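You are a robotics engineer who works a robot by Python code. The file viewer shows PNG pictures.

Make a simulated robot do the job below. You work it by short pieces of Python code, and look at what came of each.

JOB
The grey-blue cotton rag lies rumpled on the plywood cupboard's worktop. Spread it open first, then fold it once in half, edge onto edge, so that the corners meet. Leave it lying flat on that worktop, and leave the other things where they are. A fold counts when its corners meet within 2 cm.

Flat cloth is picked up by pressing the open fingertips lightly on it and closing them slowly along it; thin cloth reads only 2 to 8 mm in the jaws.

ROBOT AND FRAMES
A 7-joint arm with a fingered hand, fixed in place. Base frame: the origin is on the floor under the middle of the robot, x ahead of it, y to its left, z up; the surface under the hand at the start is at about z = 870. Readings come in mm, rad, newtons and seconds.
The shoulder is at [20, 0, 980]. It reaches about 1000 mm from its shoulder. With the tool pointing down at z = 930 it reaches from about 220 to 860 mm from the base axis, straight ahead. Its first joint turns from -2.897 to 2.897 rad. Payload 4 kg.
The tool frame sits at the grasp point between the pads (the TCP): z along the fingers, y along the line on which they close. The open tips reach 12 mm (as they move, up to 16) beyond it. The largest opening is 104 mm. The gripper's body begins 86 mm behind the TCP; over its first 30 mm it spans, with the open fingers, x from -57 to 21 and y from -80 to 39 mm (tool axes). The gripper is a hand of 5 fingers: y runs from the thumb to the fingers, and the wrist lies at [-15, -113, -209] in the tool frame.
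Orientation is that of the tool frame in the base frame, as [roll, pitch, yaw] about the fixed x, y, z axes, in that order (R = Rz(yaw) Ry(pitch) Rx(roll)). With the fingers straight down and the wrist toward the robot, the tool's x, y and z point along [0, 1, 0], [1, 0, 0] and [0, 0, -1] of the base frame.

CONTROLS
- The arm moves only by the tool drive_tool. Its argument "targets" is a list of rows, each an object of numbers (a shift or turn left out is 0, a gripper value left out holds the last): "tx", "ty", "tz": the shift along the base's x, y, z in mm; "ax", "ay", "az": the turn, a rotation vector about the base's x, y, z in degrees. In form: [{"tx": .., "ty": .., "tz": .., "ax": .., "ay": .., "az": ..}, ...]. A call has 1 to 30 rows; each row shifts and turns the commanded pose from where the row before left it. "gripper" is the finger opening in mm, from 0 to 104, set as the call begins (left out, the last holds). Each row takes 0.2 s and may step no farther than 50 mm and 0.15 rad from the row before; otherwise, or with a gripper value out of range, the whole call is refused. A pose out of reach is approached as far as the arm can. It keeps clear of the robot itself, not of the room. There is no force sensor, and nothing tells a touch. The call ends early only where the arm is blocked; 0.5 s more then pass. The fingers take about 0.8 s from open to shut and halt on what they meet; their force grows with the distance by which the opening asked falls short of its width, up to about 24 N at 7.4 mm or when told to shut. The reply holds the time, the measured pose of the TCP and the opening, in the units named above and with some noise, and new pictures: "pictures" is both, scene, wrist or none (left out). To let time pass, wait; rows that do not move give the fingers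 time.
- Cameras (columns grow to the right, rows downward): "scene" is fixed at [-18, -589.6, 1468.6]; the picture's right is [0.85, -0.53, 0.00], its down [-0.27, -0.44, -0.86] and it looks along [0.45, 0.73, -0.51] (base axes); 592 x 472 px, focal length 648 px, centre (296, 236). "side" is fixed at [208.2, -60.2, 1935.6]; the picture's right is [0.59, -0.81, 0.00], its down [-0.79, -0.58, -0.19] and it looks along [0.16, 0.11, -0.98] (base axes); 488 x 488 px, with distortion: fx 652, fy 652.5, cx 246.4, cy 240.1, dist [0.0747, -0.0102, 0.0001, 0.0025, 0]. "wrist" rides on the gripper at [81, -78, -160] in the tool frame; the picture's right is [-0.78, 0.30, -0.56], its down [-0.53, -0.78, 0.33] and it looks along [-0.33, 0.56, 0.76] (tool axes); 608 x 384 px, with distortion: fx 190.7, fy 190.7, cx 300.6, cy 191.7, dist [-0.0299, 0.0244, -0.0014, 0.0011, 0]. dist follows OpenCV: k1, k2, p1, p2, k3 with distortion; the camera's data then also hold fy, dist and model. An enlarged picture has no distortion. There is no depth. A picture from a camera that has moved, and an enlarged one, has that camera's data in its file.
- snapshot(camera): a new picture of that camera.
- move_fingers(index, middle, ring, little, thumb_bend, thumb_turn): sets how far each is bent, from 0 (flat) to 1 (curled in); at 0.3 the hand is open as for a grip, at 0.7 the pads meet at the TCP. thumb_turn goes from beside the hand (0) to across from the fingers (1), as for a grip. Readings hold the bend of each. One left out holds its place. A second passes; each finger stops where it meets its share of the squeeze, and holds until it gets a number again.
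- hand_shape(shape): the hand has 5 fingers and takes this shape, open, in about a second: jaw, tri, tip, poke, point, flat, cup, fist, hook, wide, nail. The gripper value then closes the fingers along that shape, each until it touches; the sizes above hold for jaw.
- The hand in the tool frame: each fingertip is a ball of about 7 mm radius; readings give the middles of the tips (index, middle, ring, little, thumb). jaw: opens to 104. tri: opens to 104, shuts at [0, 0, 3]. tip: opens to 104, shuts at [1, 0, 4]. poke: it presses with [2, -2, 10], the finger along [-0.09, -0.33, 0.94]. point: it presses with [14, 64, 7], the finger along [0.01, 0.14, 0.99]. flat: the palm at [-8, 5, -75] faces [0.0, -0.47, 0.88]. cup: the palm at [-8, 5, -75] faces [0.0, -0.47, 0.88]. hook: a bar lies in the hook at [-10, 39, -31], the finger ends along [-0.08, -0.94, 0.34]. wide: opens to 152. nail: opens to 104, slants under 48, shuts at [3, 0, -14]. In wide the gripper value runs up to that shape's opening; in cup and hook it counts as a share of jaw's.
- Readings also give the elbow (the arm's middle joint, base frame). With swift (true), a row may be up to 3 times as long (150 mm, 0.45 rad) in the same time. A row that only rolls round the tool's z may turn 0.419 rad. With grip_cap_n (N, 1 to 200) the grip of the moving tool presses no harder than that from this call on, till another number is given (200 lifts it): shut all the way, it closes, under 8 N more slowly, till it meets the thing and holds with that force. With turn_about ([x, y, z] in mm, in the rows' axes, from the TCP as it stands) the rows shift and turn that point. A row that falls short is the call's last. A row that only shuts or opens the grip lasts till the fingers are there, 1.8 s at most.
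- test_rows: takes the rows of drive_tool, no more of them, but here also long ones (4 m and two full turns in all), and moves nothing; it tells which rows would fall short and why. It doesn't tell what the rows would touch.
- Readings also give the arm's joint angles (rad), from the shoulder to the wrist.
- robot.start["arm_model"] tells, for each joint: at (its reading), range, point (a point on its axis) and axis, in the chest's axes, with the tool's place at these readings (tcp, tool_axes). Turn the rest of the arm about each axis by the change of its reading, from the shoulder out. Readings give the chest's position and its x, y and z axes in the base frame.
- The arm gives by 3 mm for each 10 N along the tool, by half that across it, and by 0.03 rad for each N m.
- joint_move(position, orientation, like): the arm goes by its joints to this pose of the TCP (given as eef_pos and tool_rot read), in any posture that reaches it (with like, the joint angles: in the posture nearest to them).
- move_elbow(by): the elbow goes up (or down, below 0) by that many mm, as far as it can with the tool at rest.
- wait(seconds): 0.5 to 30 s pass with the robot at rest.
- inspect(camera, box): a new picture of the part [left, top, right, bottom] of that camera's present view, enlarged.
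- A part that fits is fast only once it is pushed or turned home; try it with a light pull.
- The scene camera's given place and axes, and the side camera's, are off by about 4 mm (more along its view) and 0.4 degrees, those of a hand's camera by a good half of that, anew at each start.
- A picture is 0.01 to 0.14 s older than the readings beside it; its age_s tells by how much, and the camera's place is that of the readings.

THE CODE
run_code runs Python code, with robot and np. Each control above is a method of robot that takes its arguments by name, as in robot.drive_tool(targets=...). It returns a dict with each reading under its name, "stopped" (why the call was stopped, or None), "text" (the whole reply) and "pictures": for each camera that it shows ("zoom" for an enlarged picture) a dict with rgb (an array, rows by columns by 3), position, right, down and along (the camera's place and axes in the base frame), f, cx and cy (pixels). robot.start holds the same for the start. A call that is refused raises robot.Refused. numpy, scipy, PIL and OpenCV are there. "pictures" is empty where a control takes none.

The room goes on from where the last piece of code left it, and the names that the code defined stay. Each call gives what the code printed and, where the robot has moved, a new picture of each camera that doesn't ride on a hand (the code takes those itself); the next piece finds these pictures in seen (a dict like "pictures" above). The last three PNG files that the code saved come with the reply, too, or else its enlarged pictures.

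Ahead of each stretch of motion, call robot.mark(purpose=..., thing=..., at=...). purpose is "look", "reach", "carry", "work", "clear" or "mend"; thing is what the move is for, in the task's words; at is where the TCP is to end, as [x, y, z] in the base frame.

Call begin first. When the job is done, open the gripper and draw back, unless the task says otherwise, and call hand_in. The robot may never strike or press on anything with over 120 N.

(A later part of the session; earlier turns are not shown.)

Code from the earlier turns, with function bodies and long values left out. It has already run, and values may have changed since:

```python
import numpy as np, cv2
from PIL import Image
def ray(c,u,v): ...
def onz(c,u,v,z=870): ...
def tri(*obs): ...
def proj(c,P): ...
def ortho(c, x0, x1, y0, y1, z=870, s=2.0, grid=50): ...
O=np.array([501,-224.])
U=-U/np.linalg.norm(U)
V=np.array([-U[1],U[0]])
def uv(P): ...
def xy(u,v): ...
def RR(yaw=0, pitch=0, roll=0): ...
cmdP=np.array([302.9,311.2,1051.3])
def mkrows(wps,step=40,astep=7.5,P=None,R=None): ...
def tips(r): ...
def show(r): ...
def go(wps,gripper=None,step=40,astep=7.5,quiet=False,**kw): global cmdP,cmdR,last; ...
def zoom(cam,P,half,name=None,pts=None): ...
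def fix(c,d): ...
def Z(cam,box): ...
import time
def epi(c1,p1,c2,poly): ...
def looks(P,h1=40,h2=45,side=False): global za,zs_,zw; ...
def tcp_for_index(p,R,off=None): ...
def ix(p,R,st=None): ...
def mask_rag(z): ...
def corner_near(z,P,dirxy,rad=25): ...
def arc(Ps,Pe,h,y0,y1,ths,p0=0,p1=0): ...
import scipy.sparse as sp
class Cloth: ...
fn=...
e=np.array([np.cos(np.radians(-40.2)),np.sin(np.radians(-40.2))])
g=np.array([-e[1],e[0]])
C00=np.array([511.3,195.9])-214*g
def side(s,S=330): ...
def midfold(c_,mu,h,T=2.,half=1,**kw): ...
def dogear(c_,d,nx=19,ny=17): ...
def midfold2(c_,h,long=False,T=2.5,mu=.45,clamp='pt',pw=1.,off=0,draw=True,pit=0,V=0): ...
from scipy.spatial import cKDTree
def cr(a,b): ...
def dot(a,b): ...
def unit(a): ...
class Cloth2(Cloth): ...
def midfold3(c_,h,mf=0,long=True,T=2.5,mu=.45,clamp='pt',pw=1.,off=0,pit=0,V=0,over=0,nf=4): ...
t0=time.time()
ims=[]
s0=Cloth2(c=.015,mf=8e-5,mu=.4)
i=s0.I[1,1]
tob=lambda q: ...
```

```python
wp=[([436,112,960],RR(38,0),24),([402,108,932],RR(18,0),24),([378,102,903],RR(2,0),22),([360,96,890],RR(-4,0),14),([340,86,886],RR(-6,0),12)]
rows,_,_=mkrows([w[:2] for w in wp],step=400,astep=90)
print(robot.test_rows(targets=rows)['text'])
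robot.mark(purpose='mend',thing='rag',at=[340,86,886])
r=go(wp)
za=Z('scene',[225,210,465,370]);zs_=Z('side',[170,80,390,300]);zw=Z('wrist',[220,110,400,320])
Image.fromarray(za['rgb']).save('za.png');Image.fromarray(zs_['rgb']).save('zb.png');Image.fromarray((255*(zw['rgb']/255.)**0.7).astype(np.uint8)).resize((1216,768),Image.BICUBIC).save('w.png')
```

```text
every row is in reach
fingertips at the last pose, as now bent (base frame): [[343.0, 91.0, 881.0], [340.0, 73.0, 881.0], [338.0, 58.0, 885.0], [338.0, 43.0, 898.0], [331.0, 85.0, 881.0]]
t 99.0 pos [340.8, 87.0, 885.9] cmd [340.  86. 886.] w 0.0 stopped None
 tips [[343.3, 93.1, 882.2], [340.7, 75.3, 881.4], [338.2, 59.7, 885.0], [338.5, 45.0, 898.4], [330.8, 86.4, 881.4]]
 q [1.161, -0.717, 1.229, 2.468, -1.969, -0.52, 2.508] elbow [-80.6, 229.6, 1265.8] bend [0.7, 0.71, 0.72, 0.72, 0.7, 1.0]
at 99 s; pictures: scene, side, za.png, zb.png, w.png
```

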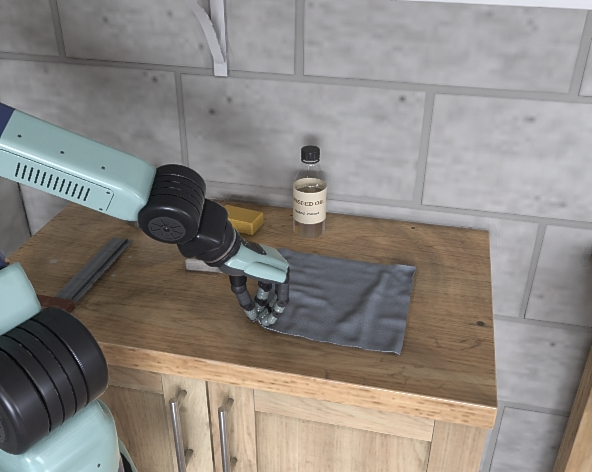

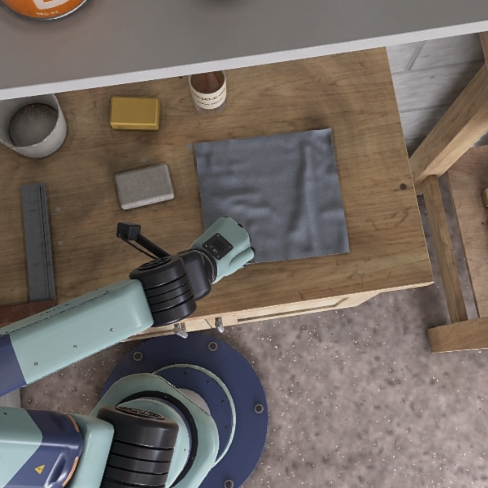

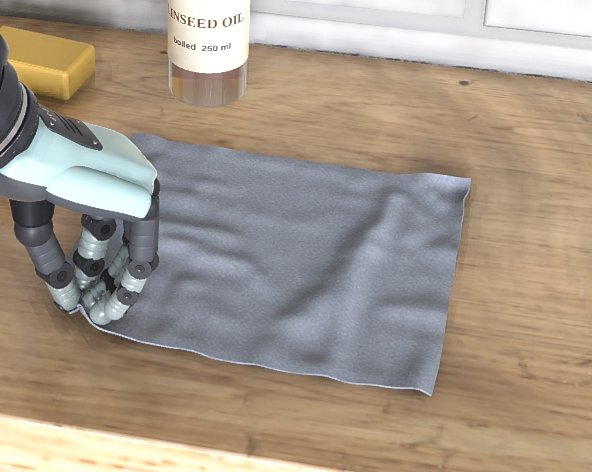

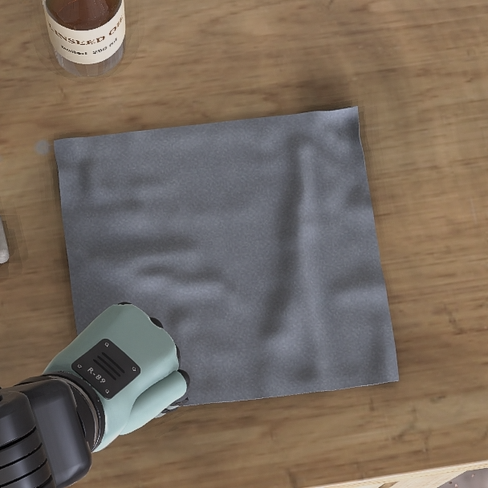

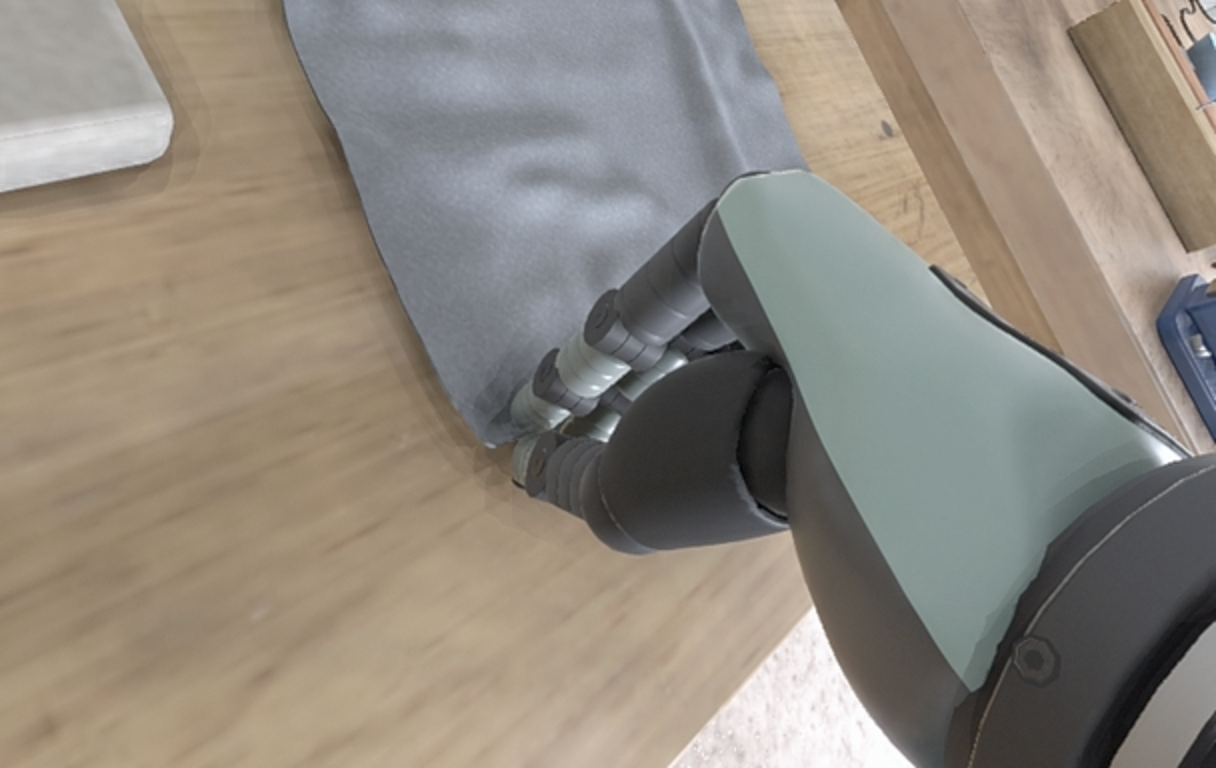

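```python
robot.mark(purpose='clear',thing='rag',at=[340,70,915])
r=go([([331,87,887],None,5)],gripper=24,quiet=True)
r=go([([331,86,903],None,12),([345,60,922],RR(12,0),22)])
looks([330,85,878],26,48)
```

```text
t 101.6 pos [347.0, 60.3, 921.2] cmd [345.  60. 922.] w 23.9 stopped None
 tips [[364.2, 70.0, 916.6], [367.7, 53.7, 917.6], [372.5, 36.9, 921.6], [377.8, 23.8, 933.8], [327.6, 56.3, 918.4]]
 q [1.059, -0.48, 0.939, 2.429, -2.044, -0.606, 2.063] elbow [-62.5, 154.5, 1316.1] bend [0.61, 0.61, 0.6, 0.61, 0.61, 1.0]
at 102 s; pictures: scene, side, za.png, w.png
```

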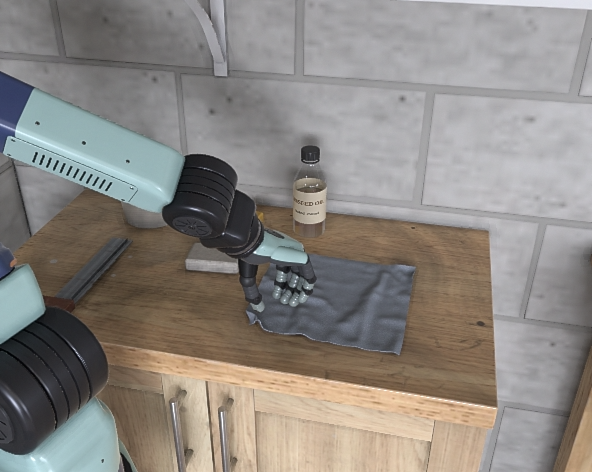

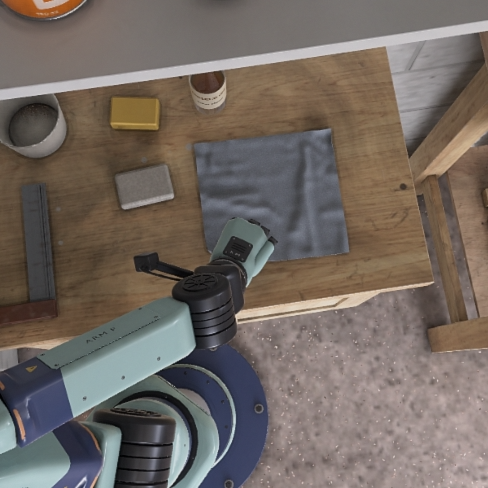

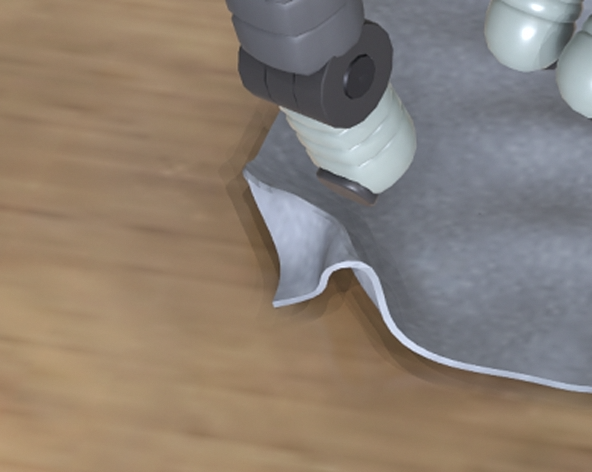

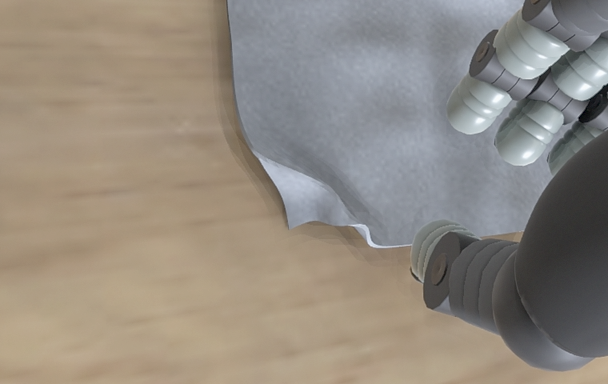

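```python
Ct=tri((za,273,304),(zw,289,229));print('tip',Ct,'ridge ends',tri((za,244,172),(zw,252,150)),tri((za,350,263),(zw,358,226)));Ct=Ct[0]
za=Z('scene',[225,210,465,370]);zs_=Z('side',[170,80,390,300])
Dp=onz(zs_,*corner_near(zs_,[462,232,875],(0,1),35),875);Ap=onz(zs_,*corner_near(zs_,[616,50,879],(1,0),35),879);Bp=onz(zs_,*corner_near(zs_,[452,-88,872],(0,-1),35),872)
print(Dp,Ap,Bp,np.degrees(np.arctan2(*(Ap-Dp)[1::-1])))
for pitch in (20,30,40):
    rows,_,_=mkrows([([380,5,900],RR(42,-3)),([335,-35,884],RR(43,0)),([312,-55,868],RR(44,pitch)),([400,20,915],RR(43,10)),([520,130,890],RR(42,-25))],step=400,astep=90)
    print(pitch,robot.test_rows(targets=rows)['text'].split('\n')[0])
z1=Z('scene',[290,340,400,420]);z2=Z('side',[250,265,330,345])
Image.fromarray(z1['rgb']).save('za.png');Image.fromarray(z2['rgb']).save('zb.png')
```

```text
tip (array([321.8,  81.7, 871. ]), [0.7, 0.7]) ridge ends (array([328.8, 104.4, 879.9]), [0.9, 0.9]) (array([330. ,  69.6, 884.1]), [0.6, 0.6])
[464.46028951 231.69499567 875.        ] [622.03571878  60.67844675 879.        ] [466.30531258 -84.99055251 872.        ] -47.34238928286961
20 every row is in reach
30 every row is in reach
40 every row is in reach
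at 102 s; pictures: scene, side, za.png, zb.png
```

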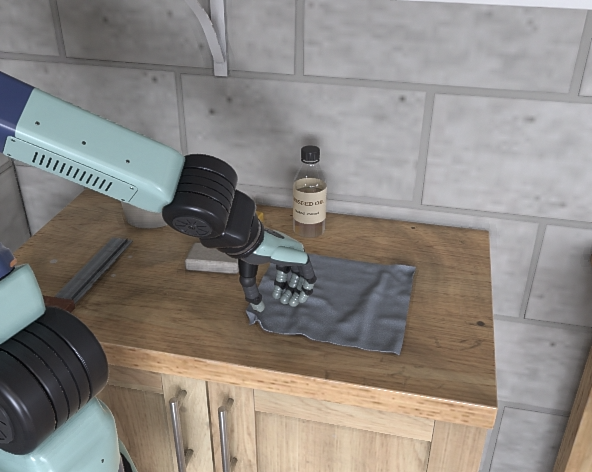

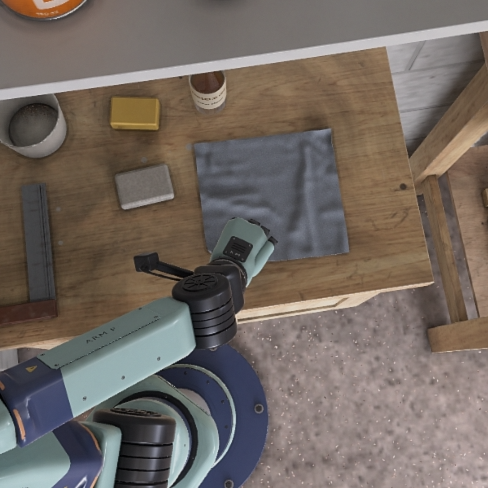

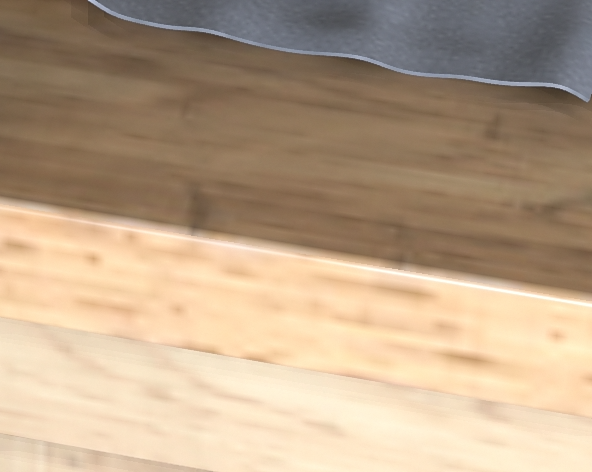

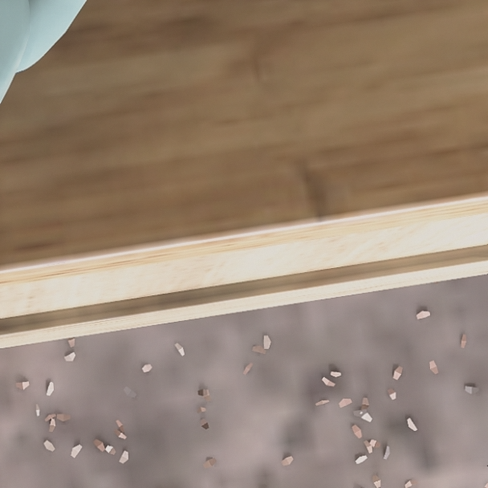

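```python
E=[onz(z1,0,201,870),onz(z1,592,303,870),onz(z2,0,268,870),onz(z2,488,196,870)]
print([(p[:2].round(1).tolist(),round(float((p[:2]-O)@V),1)) for p in E])
robot.mark(purpose='mend',thing='rag',at=[316,82,883])
r=go([([338,83,902],RR(3,6),22),([339.5,83,890],None,12),([340,83,883],None,7)])
r=go([([316,82,883],None,7)])
looks([320,82,878],26,48)
```

```text
[([320.6, -37.3], 1.6), ([422.6, -141.6], 1.6), ([294.5, -8.3], 3.2), ([387.0, -102.7], 3.3)]
t 103.3 pos [341.5, 81.7, 884.7] cmd [340.  83. 883.] w 24.5 stopped None
 tips [[360.3, 88.7, 882.1], [361.2, 72.0, 883.0], [362.9, 54.6, 886.9], [364.9, 40.7, 899.3], [322.1, 80.8, 879.9]]
 q [0.956, -0.45, 1.093, 2.55, -1.677, -0.265, 1.988] elbow [-75.8, 137.6, 1321.1] bend [0.61, 0.61, 0.6, 0.61, 0.6, 1.0]
t 104.6 pos [319.3, 79.8, 884.3] cmd [316.  82. 883.] w 22.7 stopped None
 tips [[338.2, 86.8, 881.7], [339.0, 70.1, 882.8], [340.6, 52.6, 886.8], [342.5, 38.8, 899.2], [302.0, 78.1, 879.1]]
 q [0.88, -0.557, 1.011, 2.606, -1.709, -0.333, 2.047] elbow [-107.4, 154.0, 1302.5] bend [0.61, 0.61, 0.6, 0.61, 0.62, 1.0]
at 105 s; pictures: scene, side, za.png, w.png
```

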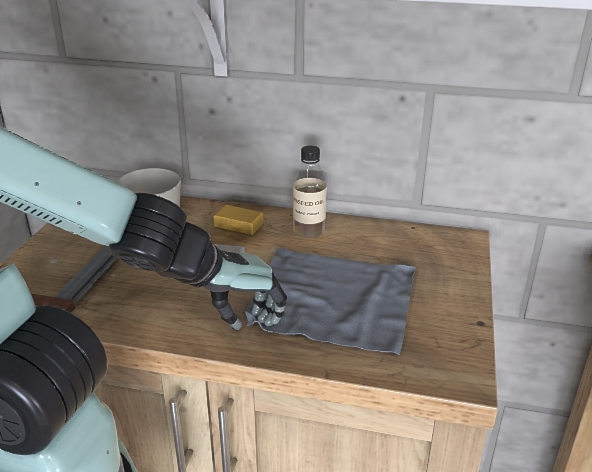

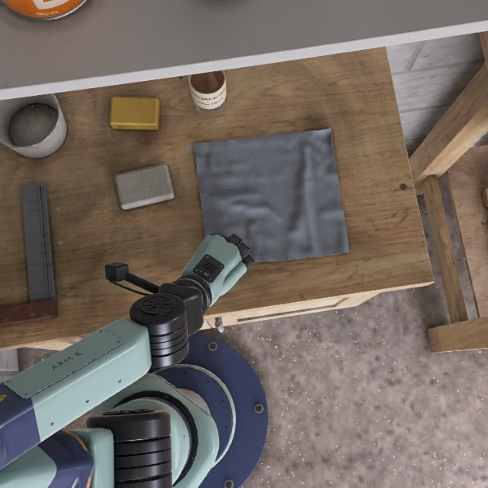

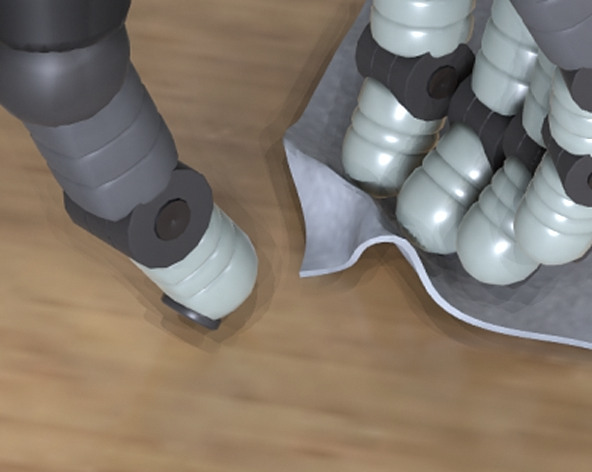

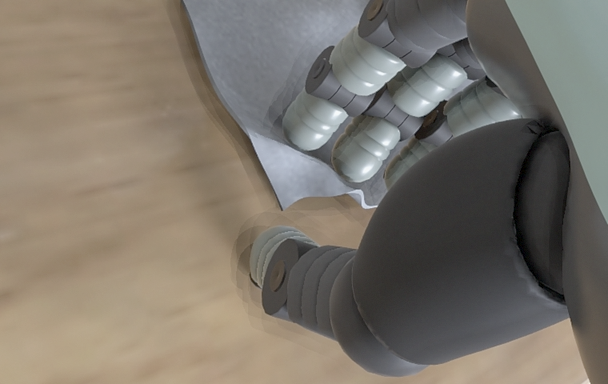

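```python
Ct=tri((za,301,274),(zw,282,210));print('tip',Ct,'ridge ends',tri((za,284,138),(zw,248,130)),epi(za,(380,240),zw,[(290,205),(330,197),(358,192),(367,207)]));Ct=Ct[0]
R_=RR(8,-6,-9)
wp=[ix([334,85,896],RR(5,0,-4),12),ix([Ct[0]+5.5,Ct[1]+1.5,893],R_,10),ix([Ct[0]+4.5,Ct[1]+1.5,877.5],R_,8)]
wp2=[ix([Ct[0]-18,Ct[1]+1,877.5],R_,7)]
rows,_,_=mkrows([w[:2] for w in wp+wp2],step=400,astep=90)
print(robot.test_rows(targets=rows)['text'])
robot.mark(purpose='mend',thing='rag',at=[float(v) for v in wp2[-1][0]])
r=go(wp)
looks([320,82,878],22,42)
```

```text
tip (array([318.4,  82.4, 869.8]), [1.5, 1.5]) ridge ends (array([326.8, 103.5, 879.8]), [1.8, 1.8]) (array([327. ,  69.4, 882.5]), [0.7, 0.7])
every row is in reach
fingertips at the last pose, as now bent (base frame): [[302.0, 83.0, 878.0], [304.0, 66.0, 880.0], [308.0, 50.0, 887.0], [313.0, 38.0, 901.0], [266.0, 72.0, 883.0]]
t 106.3 pos [306.3, 76.3, 885.1] cmd [305.7  76.2 884.9] w 24.7 stopped None
 tips [[323.6, 84.0, 877.8], [326.3, 67.9, 881.4], [330.4, 51.6, 887.9], [335.9, 40.5, 901.8], [286.2, 72.9, 884.1]]
 q [1.038, -0.693, 1.119, 2.489, -2.169, -0.583, 2.368] elbow [-102.7, 205.8, 1271.9] bend [0.61, 0.61, 0.6, 0.61, 0.6, 1.0]
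at 106 s; pictures: scene, side, za.png, w.png
```

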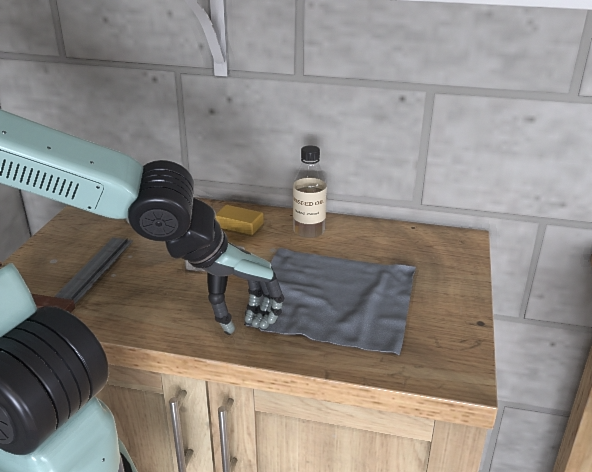

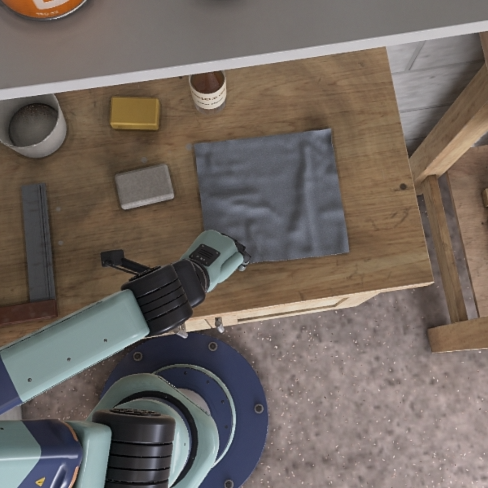

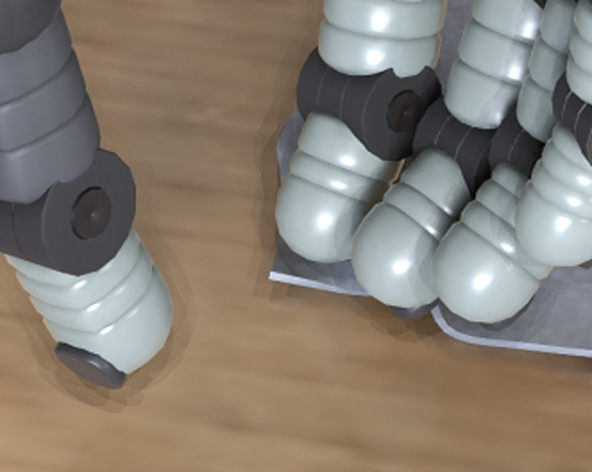

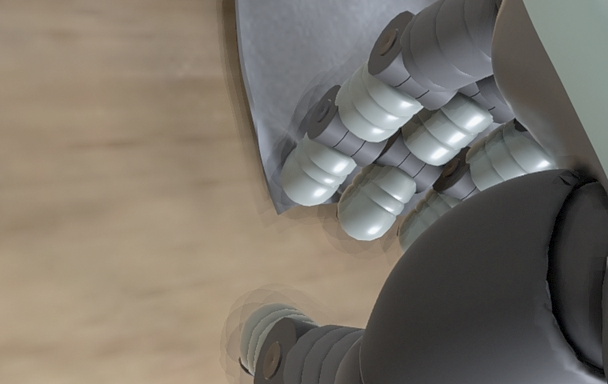

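```python
r=go([ix([Ct[0]-15,Ct[1]+1,877.3],R_,7)],quiet=True)
robot.mark(purpose='reach',thing='rag',at=[375,-5,915])
P0=cmdP.copy()
r=go([(P0+[0,0,16],None,16),([335,35,922],RR(26,-4,-4),30),([372,-5,915],RR(43,-4,0),28)],gripper=30)
za=Z('scene',[215,215,445,375]);zs_=Z('side',[160,100,370,310]);zw=Z('wrist',[150,110,400,320])
Image.fromarray(za['rgb']).save('za.png');Image.fromarray(zs_['rgb']).save('zb.png');Image.fromarray((255*(zw['rgb']/255.)**0.7).astype(np.uint8)).resize((1216,768),Image.BICUBIC).save('w.png')
```

```text
t 109.4 pos [373.8, -5.2, 913.3] cmd [372.  -5. 915.] w 30.4 stopped None
 tips [[385.5, 13.9, 908.2], [398.0, 2.5, 907.7], [409.9, -10.1, 911.7], [422.4, -18.4, 923.6], [356.7, -21.0, 912.3]]
 q [1.016, 0.0, 0.738, 2.222, -2.388, -0.745, 1.59] elbow [18.5, -0.5, 1360.7] bend [0.58, 0.59, 0.58, 0.59, 0.58, 1.0]
at 109 s; pictures: scene, side, za.png, zb.png, w.png
```

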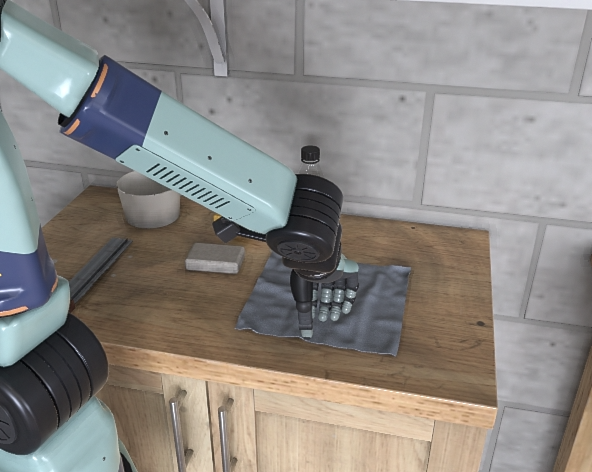

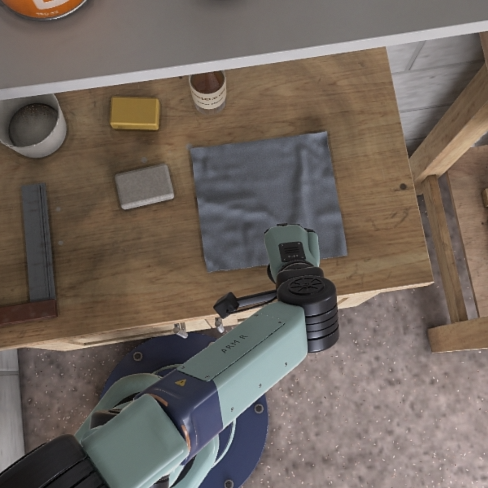

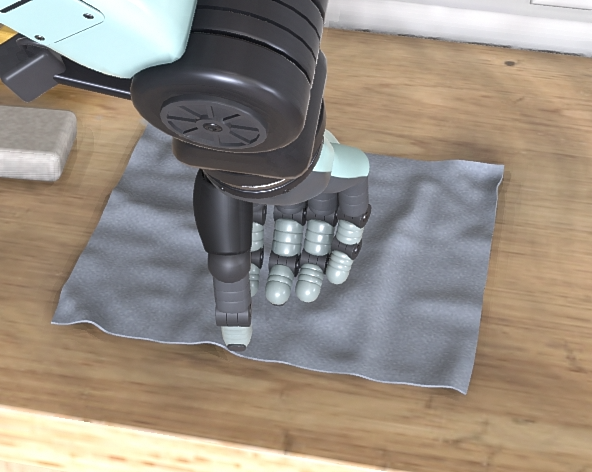

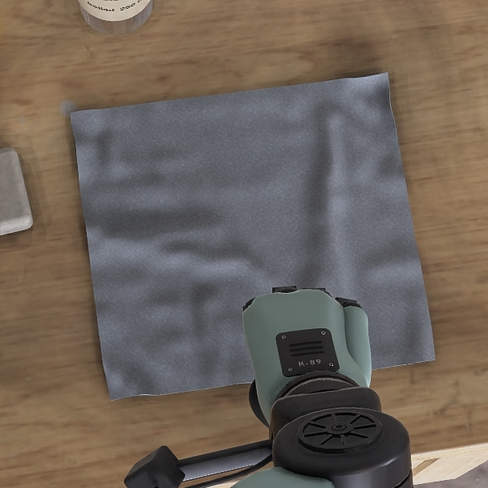

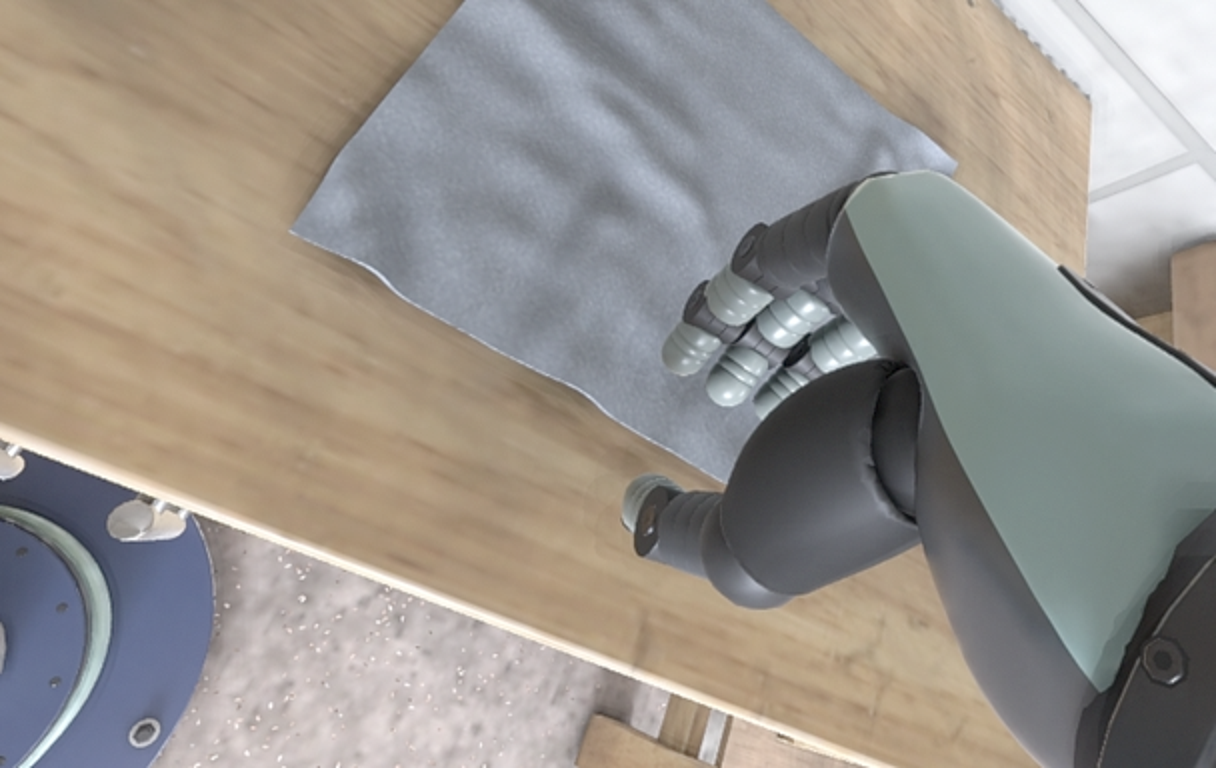

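```python
Cp=tri((zs_,109,400),(za,51,322),(zw,145,116));Bp=tri((zs_,435,360),(za,466,393));Ap=tri((zs_,388,72),(za,504,165),(zw,479,82));Dp=onz(zs_,70,111,874)
print(Cp,Bp,Ap,Dp,sep='\n');Cp,Bp,Ap=Cp[0],Bp[0],Ap[0]
for n,a,b_ in (('DA',Dp,Ap),('AB',Ap,Bp),('BC',Bp,Cp),('CD',Cp,Dp)): print(n,np.linalg.norm((a-b_)[:2]).round(1),np.degrees(np.arctan2((b_-a)[1],(b_-a)[0])).round(1))
vv=lambda p: round(float((np.asarray(p)[:2]-O)@V),1)
uu=lambda p: round(float((np.asarray(p)[:2]-O)@U),1)
print('edge by wrist',[(uu(p),vv(p)) for p in (onz(zw,0,213,870),onz(zw,200,289,870),onz(zw,320,335,870),onz(zw,440,381,870))])
print('hem by wrist',[(uu(p),vv(p)) for p in (onz(zw,145,116,871),onz(zw,290,194,873),onz(zw,325,220,871),onz(zw,360,240,871))])
print('C,B',(uu(Cp),vv(Cp)),(uu(Bp),vv(Bp)))
Mid=(Cp+Bp)/2;print(Mid,uu(Mid),vv(Mid),[(uu(t),vv(t)) for t in tips(last)])
```

```text
(array([300. ,  83. , 871.6]), [1.7, 0.6, 2.3])
(array([460.8, -86.1, 872.1]), [0.4, 0.4])
(array([616. ,  64.9, 875.3]), [1.7, 2.7, 2.7])
[455.54824064 234.94957756 874.        ]
DA 233.8 -46.7
AB 216.5 -135.8
BC 233.3 133.6
CD 217.4 44.3
edge by wrist [(-380.1, 0.4), (-289.5, 1.8), (-213.0, 2.7), (-109.3, 3.9)]
hem by wrist [(-359.7, 68.9), (-267.6, 69.5), (-237.6, 66.3), (-207.3, 65.8)]
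C,B (-360.0, 71.0) (-126.7, 67.7)
[380.4   -1.55 871.85] -243.4 69.3 [(-250.8, 83.8), (-233.9, 84.8), (-216.6, 84.4), (-202.0, 87.6), (-246.0, 38.9)]
at 109 s; pictures: none, as the robot has not moved
```

```python
YAW=44.0
FO=np.array([0,22.3,3.7])   # middle of index and middle tips' line, on the thumb's plane
def fg(u,v,z,pitch,st=None,roll=0):
    R=RR(YAW,pitch,roll);p=np.r_[xy(u,v),z]-R@FO
    return (p,R,st) if st else (p,R)
print(last['fingertips'])
u0=-242.
wp=[fg(u0,96,890,-4,20),fg(u0,96,877.4,-4,7)]
wp2=[fg(u0,40,877.4,-3,14),fg(u0,16,877.4,4,10),fg(u0,6,877.4,12,8)]
wp3=[fg(u0,5,878,p) for p in (19,26,33,38)]
rows,_,_=mkrows([w[:2] for w in wp+wp2+wp3]+[(np.r_[xy(u0,-3),881],None),(np.r_[xy(u0,90),915],RR(YAW,0)),(np.r_[xy(u0,185),888],RR(YAW,-25))],step=400,astep=90)
print(robot.test_rows(targets=rows)['text'])
robot.mark(purpose='reach',thing='rag',at=[float(v) for v in wp[-1][0]])
r=go(wp)
robot.mark(purpose='work',thing='rag',at=[float(v) for v in wp2[-1][0]])
r=go(wp2)
print([(uu(t),vv(t),t[2].round(1)) for t in tips(r)])
looks(np.r_[xy(u0,-5),870],45,70)
```

```text
[[6.0, 21.9, 3.5], [-10.9, 23.3, 4.0], [-28.2, 23.1, 0.1], [-42.8, 25.8, -11.9], [0.1, -23.1, 2.6]]
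every row is in reach
fingertips at the last pose, as now bent (base frame): [[474.0, 95.0, 874.0], [486.0, 83.0, 874.0], [499.0, 72.0, 878.0], [515.0, 66.0, 888.0], [449.0, 62.0, 894.0]]
t 110.6 pos [385.6, 1.6, 883.9] cmd [384.6   0.9 882.6] w 30.5 stopped None
 tips [[396.9, 21.0, 878.9], [409.7, 9.8, 878.4], [421.8, -2.6, 882.3], [434.4, -10.6, 894.2], [368.9, -14.5, 882.9]]
 q [0.967, 0.127, 0.754, 2.224, -2.426, -0.616, 1.59] elbow [45.0, -42.5, 1356.4] bend [0.59, 0.59, 0.58, 0.59, 0.58, 1.0]
t 113.2 pos [321.4, -62.6, 877.1] cmd [319.8 -62.5 876.4] w 29.6 stopped None
 tips [[333.1, -42.9, 878.4], [346.2, -54.6, 878.0], [357.2, -67.2, 882.0], [367.4, -77.6, 894.3], [305.5, -77.8, 869.6]]
 q [1.264, 0.115, 0.545, 2.386, -2.053, -0.944, 0.843] elbow [31.2, -41.5, 1359.3] bend [0.58, 0.58, 0.58, 0.58, 0.58, 1.0]
[(-246.9, 6.6, np.float64(878.4)), (-229.3, 7.8, np.float64(878.0)), (-212.7, 6.9, np.float64(882.0)), (-198.1, 6.9, np.float64(894.3)), (-241.2, -37.5, np.float64(869.6))]
at 113 s; pictures: scene, side, za.png, w.png
```

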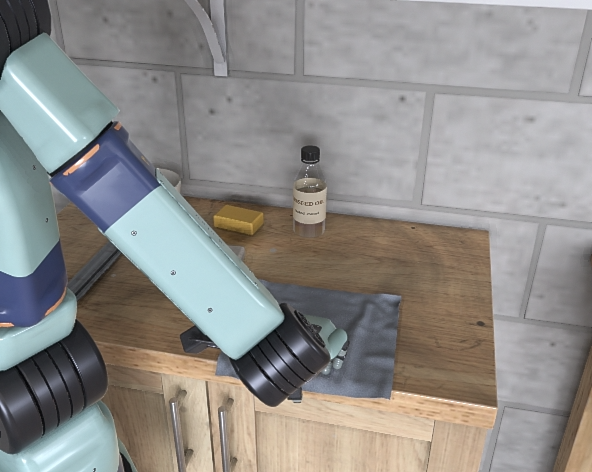

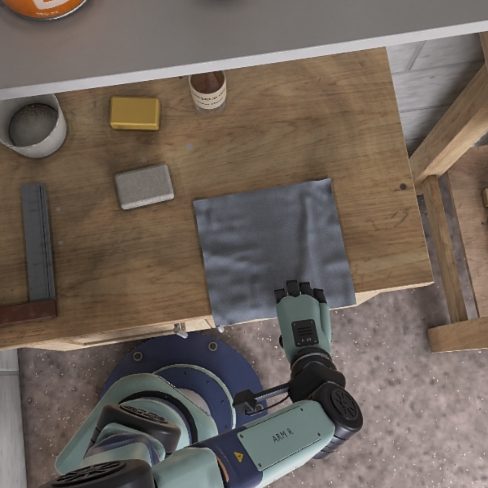

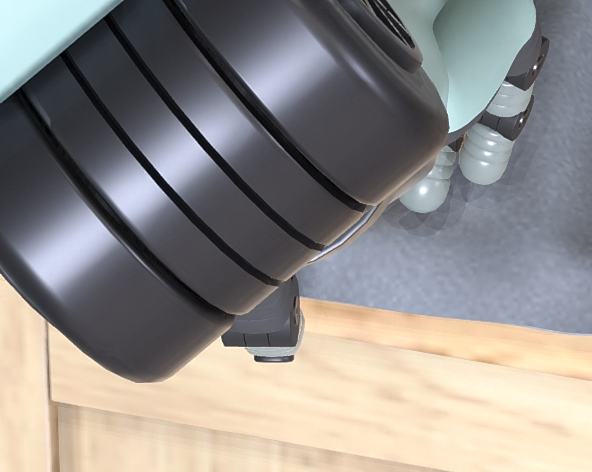

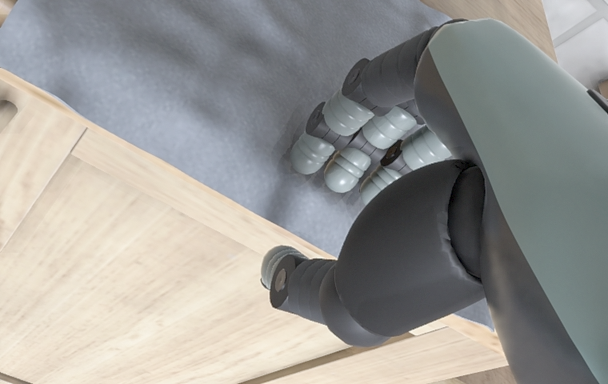

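```python
hemw=[(0,67),(60,102),(160,160),(250,212),(335,258)]
for p in [(305,298),(340,303),(380,309)]:
    X,_=epi(za,p,zw,hemw+[(420,300)]);print(p,uu(X),vv(X),X[2],_)
for p in hemw: print([(uu(X),vv(X)) for X in (onz(zw,*p,868),onz(zw,*p,864),onz(zw,*p,860))])
zs_=Z('side',[180,165,370,355]);Image.fromarray(zs_['rgb']).save('zb.png')
```

```text
(305, 298) -235.4 -23.7 868.3 [0.0, 0.0]
(340, 303) -226.4 -24.3 869.3 [0.0, 0.0]
(380, 309) -216.7 -23.2 868.5 [0.0, 0.0]
[(-351.8, -23.4), (-352.6, -20.6), (-353.4, -17.8)]
[(-332.9, -23.6), (-333.2, -20.8), (-333.4, -18.1)]
[(-297.7, -23.9), (-297.0, -21.2), (-296.3, -18.4)]
[(-261.3, -24.2), (-259.6, -21.4), (-257.9, -18.7)]
[(-222.1, -23.3), (-219.3, -20.5), (-216.6, -17.7)]
at 113 s; pictures: zb.png
```

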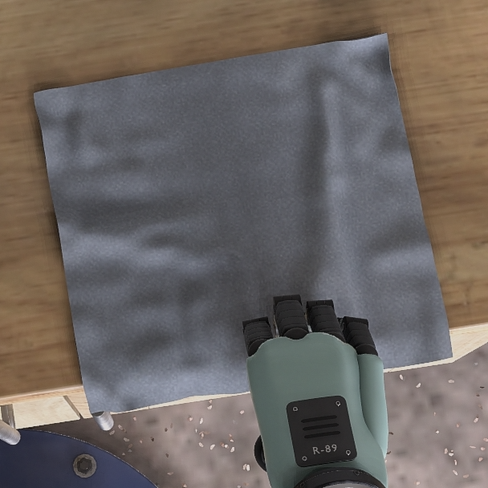

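```python
TO=np.array([0,-22.5,3.0])
def tb(u,v,z,pitch,st=None):
    R=RR(YAW,pitch);p=np.r_[xy(u,v),z]-R@TO
    return (p,R,st) if st else (p,R)
u0=-242.5
wp=[fg(u0,6,882,19),fg(u0,7,882,26),fg(u0,10,882.5,32),tb(u0,-15,859,32,8),tb(u0,-14,872,32,7)]
rows,_,_=mkrows([w[:2] for w in wp],step=400,astep=90)
print(robot.test_rows(targets=rows)['text'])
robot.mark(purpose='reach',thing='rag',at=[float(v) for v in wp[-1][0]])
r=go(wp)
print([(uu(t),vv(t),t[2].round(1)) for t in tips(r)])
looks(np.r_[xy(u0,-5),875],45,50)
```

```text
every row is in reach
fingertips at the last pose, as now bent (base frame): [[345.0, -31.0, 893.0], [358.0, -42.0, 894.0], [369.0, -55.0, 898.0], [376.0, -69.0, 909.0], [322.0, -61.0, 871.0]]
t 115.3 pos [335.3, -46.6, 885.0] cmd [334.  -48.3 886.5] w 31.0 stopped None
 tips [[345.8, -28.1, 893.5], [358.4, -40.0, 893.6], [369.1, -53.2, 897.0], [376.4, -66.4, 908.6], [322.1, -59.2, 870.7]]
 q [1.37, 0.321, 0.555, 2.414, -1.861, -1.108, 0.517] elbow [43.7, -118.7, 1341.3] bend [0.59, 0.59, 0.58, 0.58, 0.58, 1.0]
[(-248.6, 26.1, np.float64(893.5)), (-231.3, 26.8, np.float64(893.6)), (-214.4, 25.2, np.float64(897.0)), (-199.8, 21.1, np.float64(908.6)), (-242.9, -12.7, np.float64(870.7))]
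at 115 s; pictures: scene, side, za.png, w.png
```

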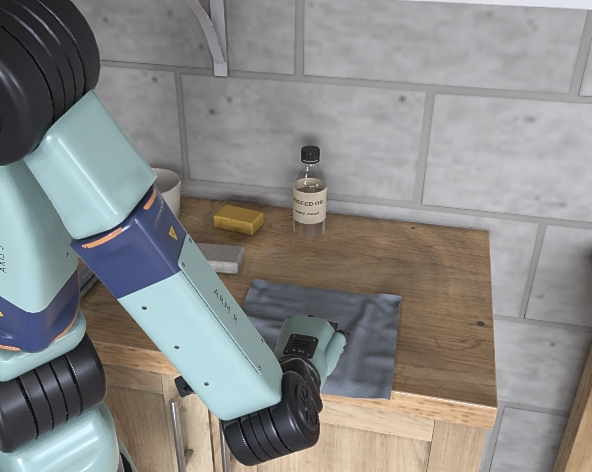

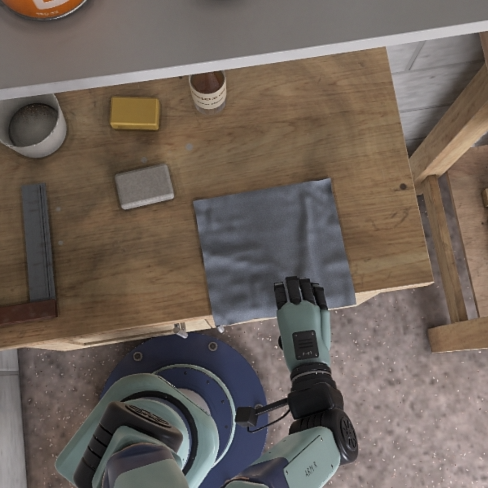

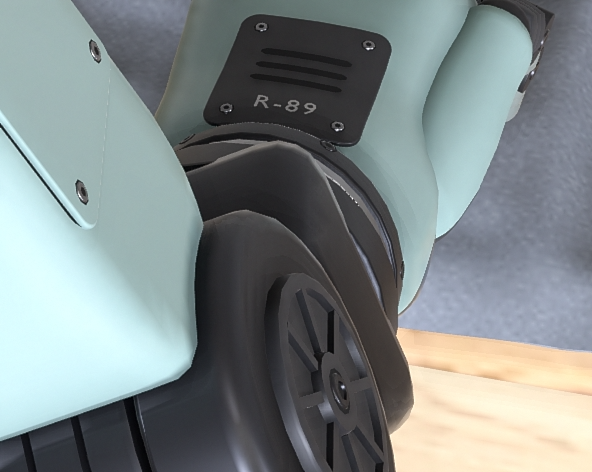

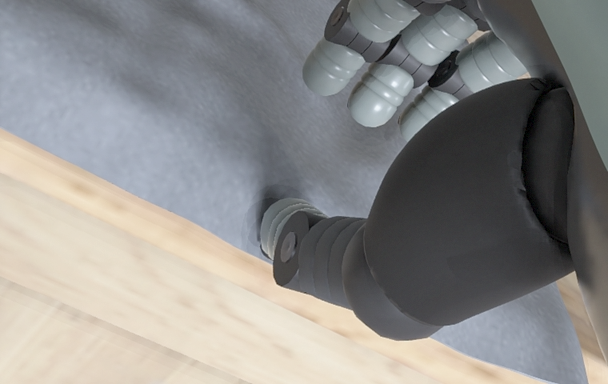

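```python
wp=[tb(u0,-40,872,36,14),tb(u0,-42,852,44,10)]
rows,_,_=mkrows([w[:2] for w in wp]+[tb(u0,-12,850,46),tb(u0,-12,872,40)],step=400,astep=90)
print(robot.test_rows(targets=rows)['text'])
robot.mark(purpose='mend',thing='rag',at=[float(v) for v in wp[-1][0]])
r=go(wp)
print([(uu(t),vv(t),t[2].round(1)) for t in tips(r)])
looks(np.r_[xy(u0,-15),865],45,55)
```

```text
every row is in reach
fingertips at the last pose, as now bent (base frame): [[345.0, -31.0, 899.0], [357.0, -43.0, 899.0], [367.0, -57.0, 903.0], [373.0, -72.0, 913.0], [324.0, -60.0, 871.0]]
t 116.5 pos [312.9, -70.2, 868.9] cmd [311.5 -70.2 869.8] w 31.0 stopped None
 tips [[321.8, -53.2, 881.6], [334.3, -65.2, 881.9], [344.5, -78.9, 884.9], [350.0, -93.8, 895.5], [302.2, -80.4, 851.0]]
 q [1.473, 0.572, 0.463, 2.389, -1.943, -1.255, 0.298] elbow [40.2, -204.1, 1297.7] bend [0.59, 0.59, 0.58, 0.58, 0.58, 1.0]
[(-247.4, -8.7, np.float64(881.6)), (-230.1, -8.1, np.float64(881.9)), (-213.2, -10.4, np.float64(884.9)), (-198.7, -16.9, np.float64(895.5)), (-241.6, -41.7, np.float64(851.0))]
at 117 s; pictures: scene, side, za.png, w.png
```

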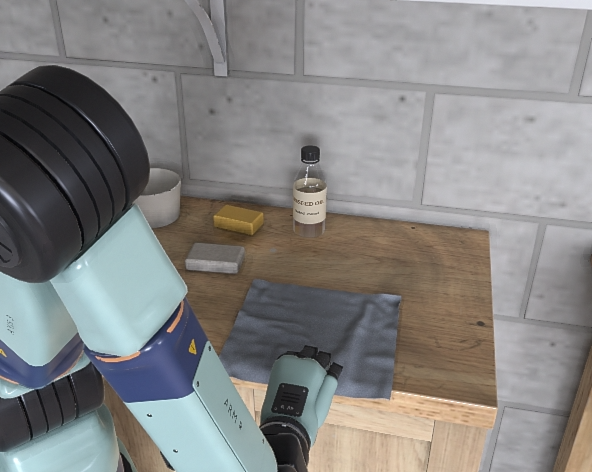

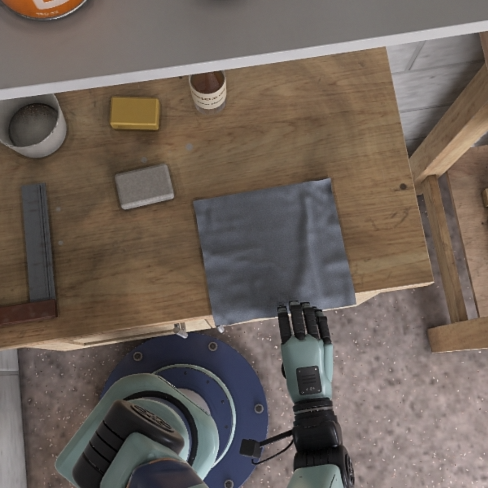

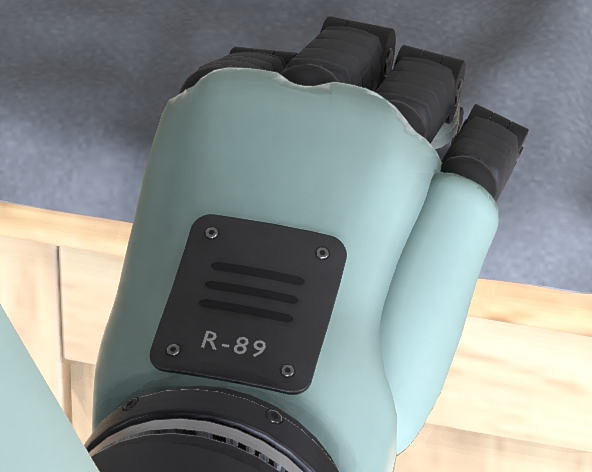

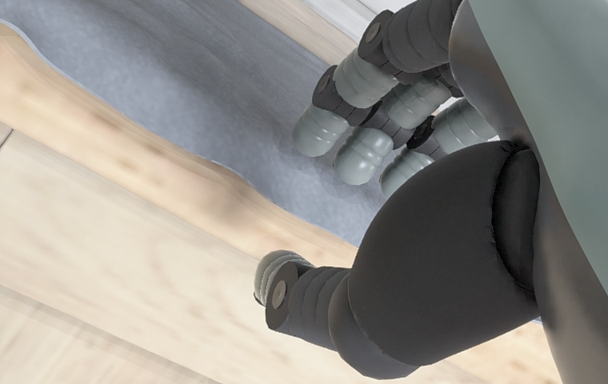

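```python
def hem_on_arc(c,p,rad=26.):
    o,d=ray(c,*p);ts=np.linspace(100,400,3000);X=o+ts[:,None]*d;v_=(X[:,:2]-O)@V-2.3;r_=np.hypot(v_,X[:,2]-871)
    k=np.where((r_[:-1]>rad)&(r_[1:]<=rad))[0]
    return [(uu(X[i]),vv(X[i]),X[i,2].round(1)) for i in k]
for p in [(150,130),(215,163),(245,180),(280,206),(320,226),(355,246)]: print(p,hem_on_arc(zw,p))
```

```text
(150, 130) [(-293.5, -20.8, np.float64(859.1))]
(215, 163) [(-273.3, -21.6, np.float64(860.8))]
(245, 180) [(-263.0, -21.8, np.float64(861.0))]
(280, 206) [(-248.9, -20.9, np.float64(859.2))]
(320, 226) [(-234.7, -21.5, np.float64(860.4))]
(355, 246) [(-220.9, -21.6, np.float64(860.7))]
at 117 s; pictures: none, as the robot has not moved
```

```python
TO=np.array([0,-29.3,3.5])
wp=[tb(u0,-42,843,44,8),tb(u0,-13,843,44,12),tb(u0,-13,872,38,9)]
rows,_,_=mkrows([w[:2] for w in wp],step=400,astep=90)
print(robot.test_rows(targets=rows)['text'])
robot.mark(purpose='reach',thing='rag',at=[float(v) for v in wp[-1][0]])
r=go(wp[:2]+[wp[1][:2]]+wp[2:],gripper=44)
print([(uu(t),vv(t),t[2].round(1)) for t in tips(r)])
looks(np.r_[xy(u0,-10),875],45,50)
```

```text
every row is in reach
fingertips at the last pose, as now bent (base frame): [[348.0, -28.0, 902.0], [360.0, -40.0, 902.0], [371.0, -53.0, 906.0], [377.0, -68.0, 917.0], [327.0, -57.0, 876.0]]
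t 118.8 pos [337.7, -45.7, 891.5] cmd [337.2 -45.2 892.8] w 43.7 stopped None
 tips [[352.2, -23.8, 906.8], [364.2, -36.0, 906.4], [375.0, -49.2, 910.2], [378.9, -64.9, 919.8], [322.4, -61.1, 870.2]]
 q [1.407, 0.396, 0.564, 2.417, -1.829, -1.173, 0.435] elbow [45.3, -144.8, 1330.8] bend [0.53, 0.53, 0.53, 0.53, 0.54, 1.0]
[(-247.1, 33.6, np.float64(906.8)), (-230.0, 33.7, np.float64(906.4)), (-213.1, 32.2, np.float64(910.2)), (-199.1, 24.0, np.float64(919.8)), (-241.3, -13.7, np.float64(870.2))]
at 119 s; pictures: scene, side, za.png, w.png
```

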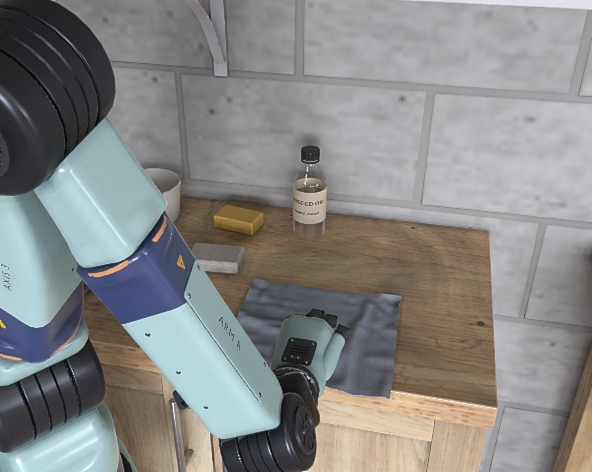

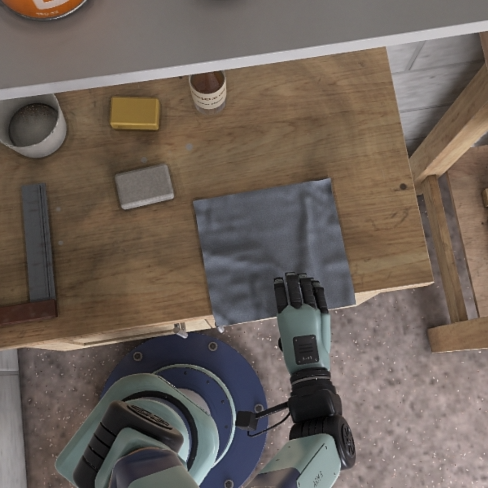

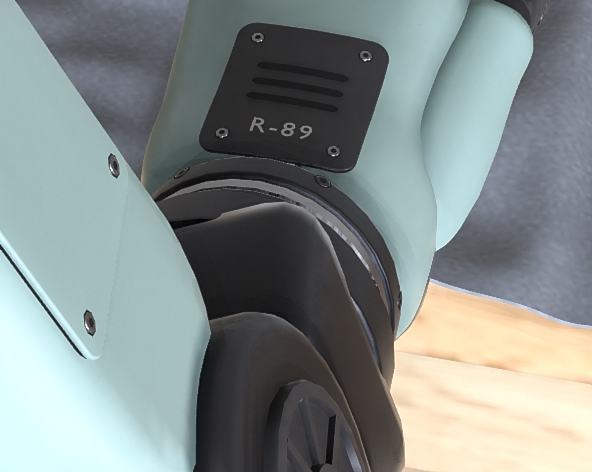

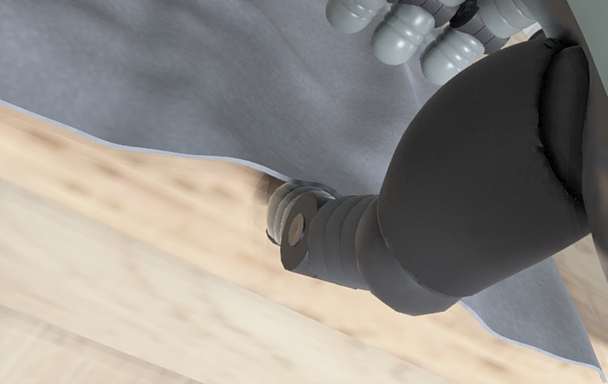

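```python
T=tips(last);w=robot.snapshot(camera='wrist')['pictures']['wrist'];u,v=proj(w,T[4])
zc=Z('wrist',[int(u-32),int(v-22),int(u+32),int(v+18)])
im=(255*(zc['rgb']/255.)**0.65).astype(np.uint8);im=cv2.resize(im,None,fx=2,fy=2,interpolation=cv2.INTER_CUBIC)
for dv in (-26,-22,-18,-14,-10,-6):
    a=proj(zc,np.r_[xy(-242,dv),879.5])*2;cv2.circle(im,(int(a[0]),int(a[1])),3,(255,0,0),-1);cv2.putText(im,str(dv),(int(a[0])+5,int(a[1])),0,.5,(255,255,0),1)
a=proj(zc,T[4])*2;cv2.circle(im,(int(a[0]),int(a[1])),4,(0,255,0),-1)
Image.fromarray(im).save('w.png')
```

```text
at 119 s; pictures: w.png
```

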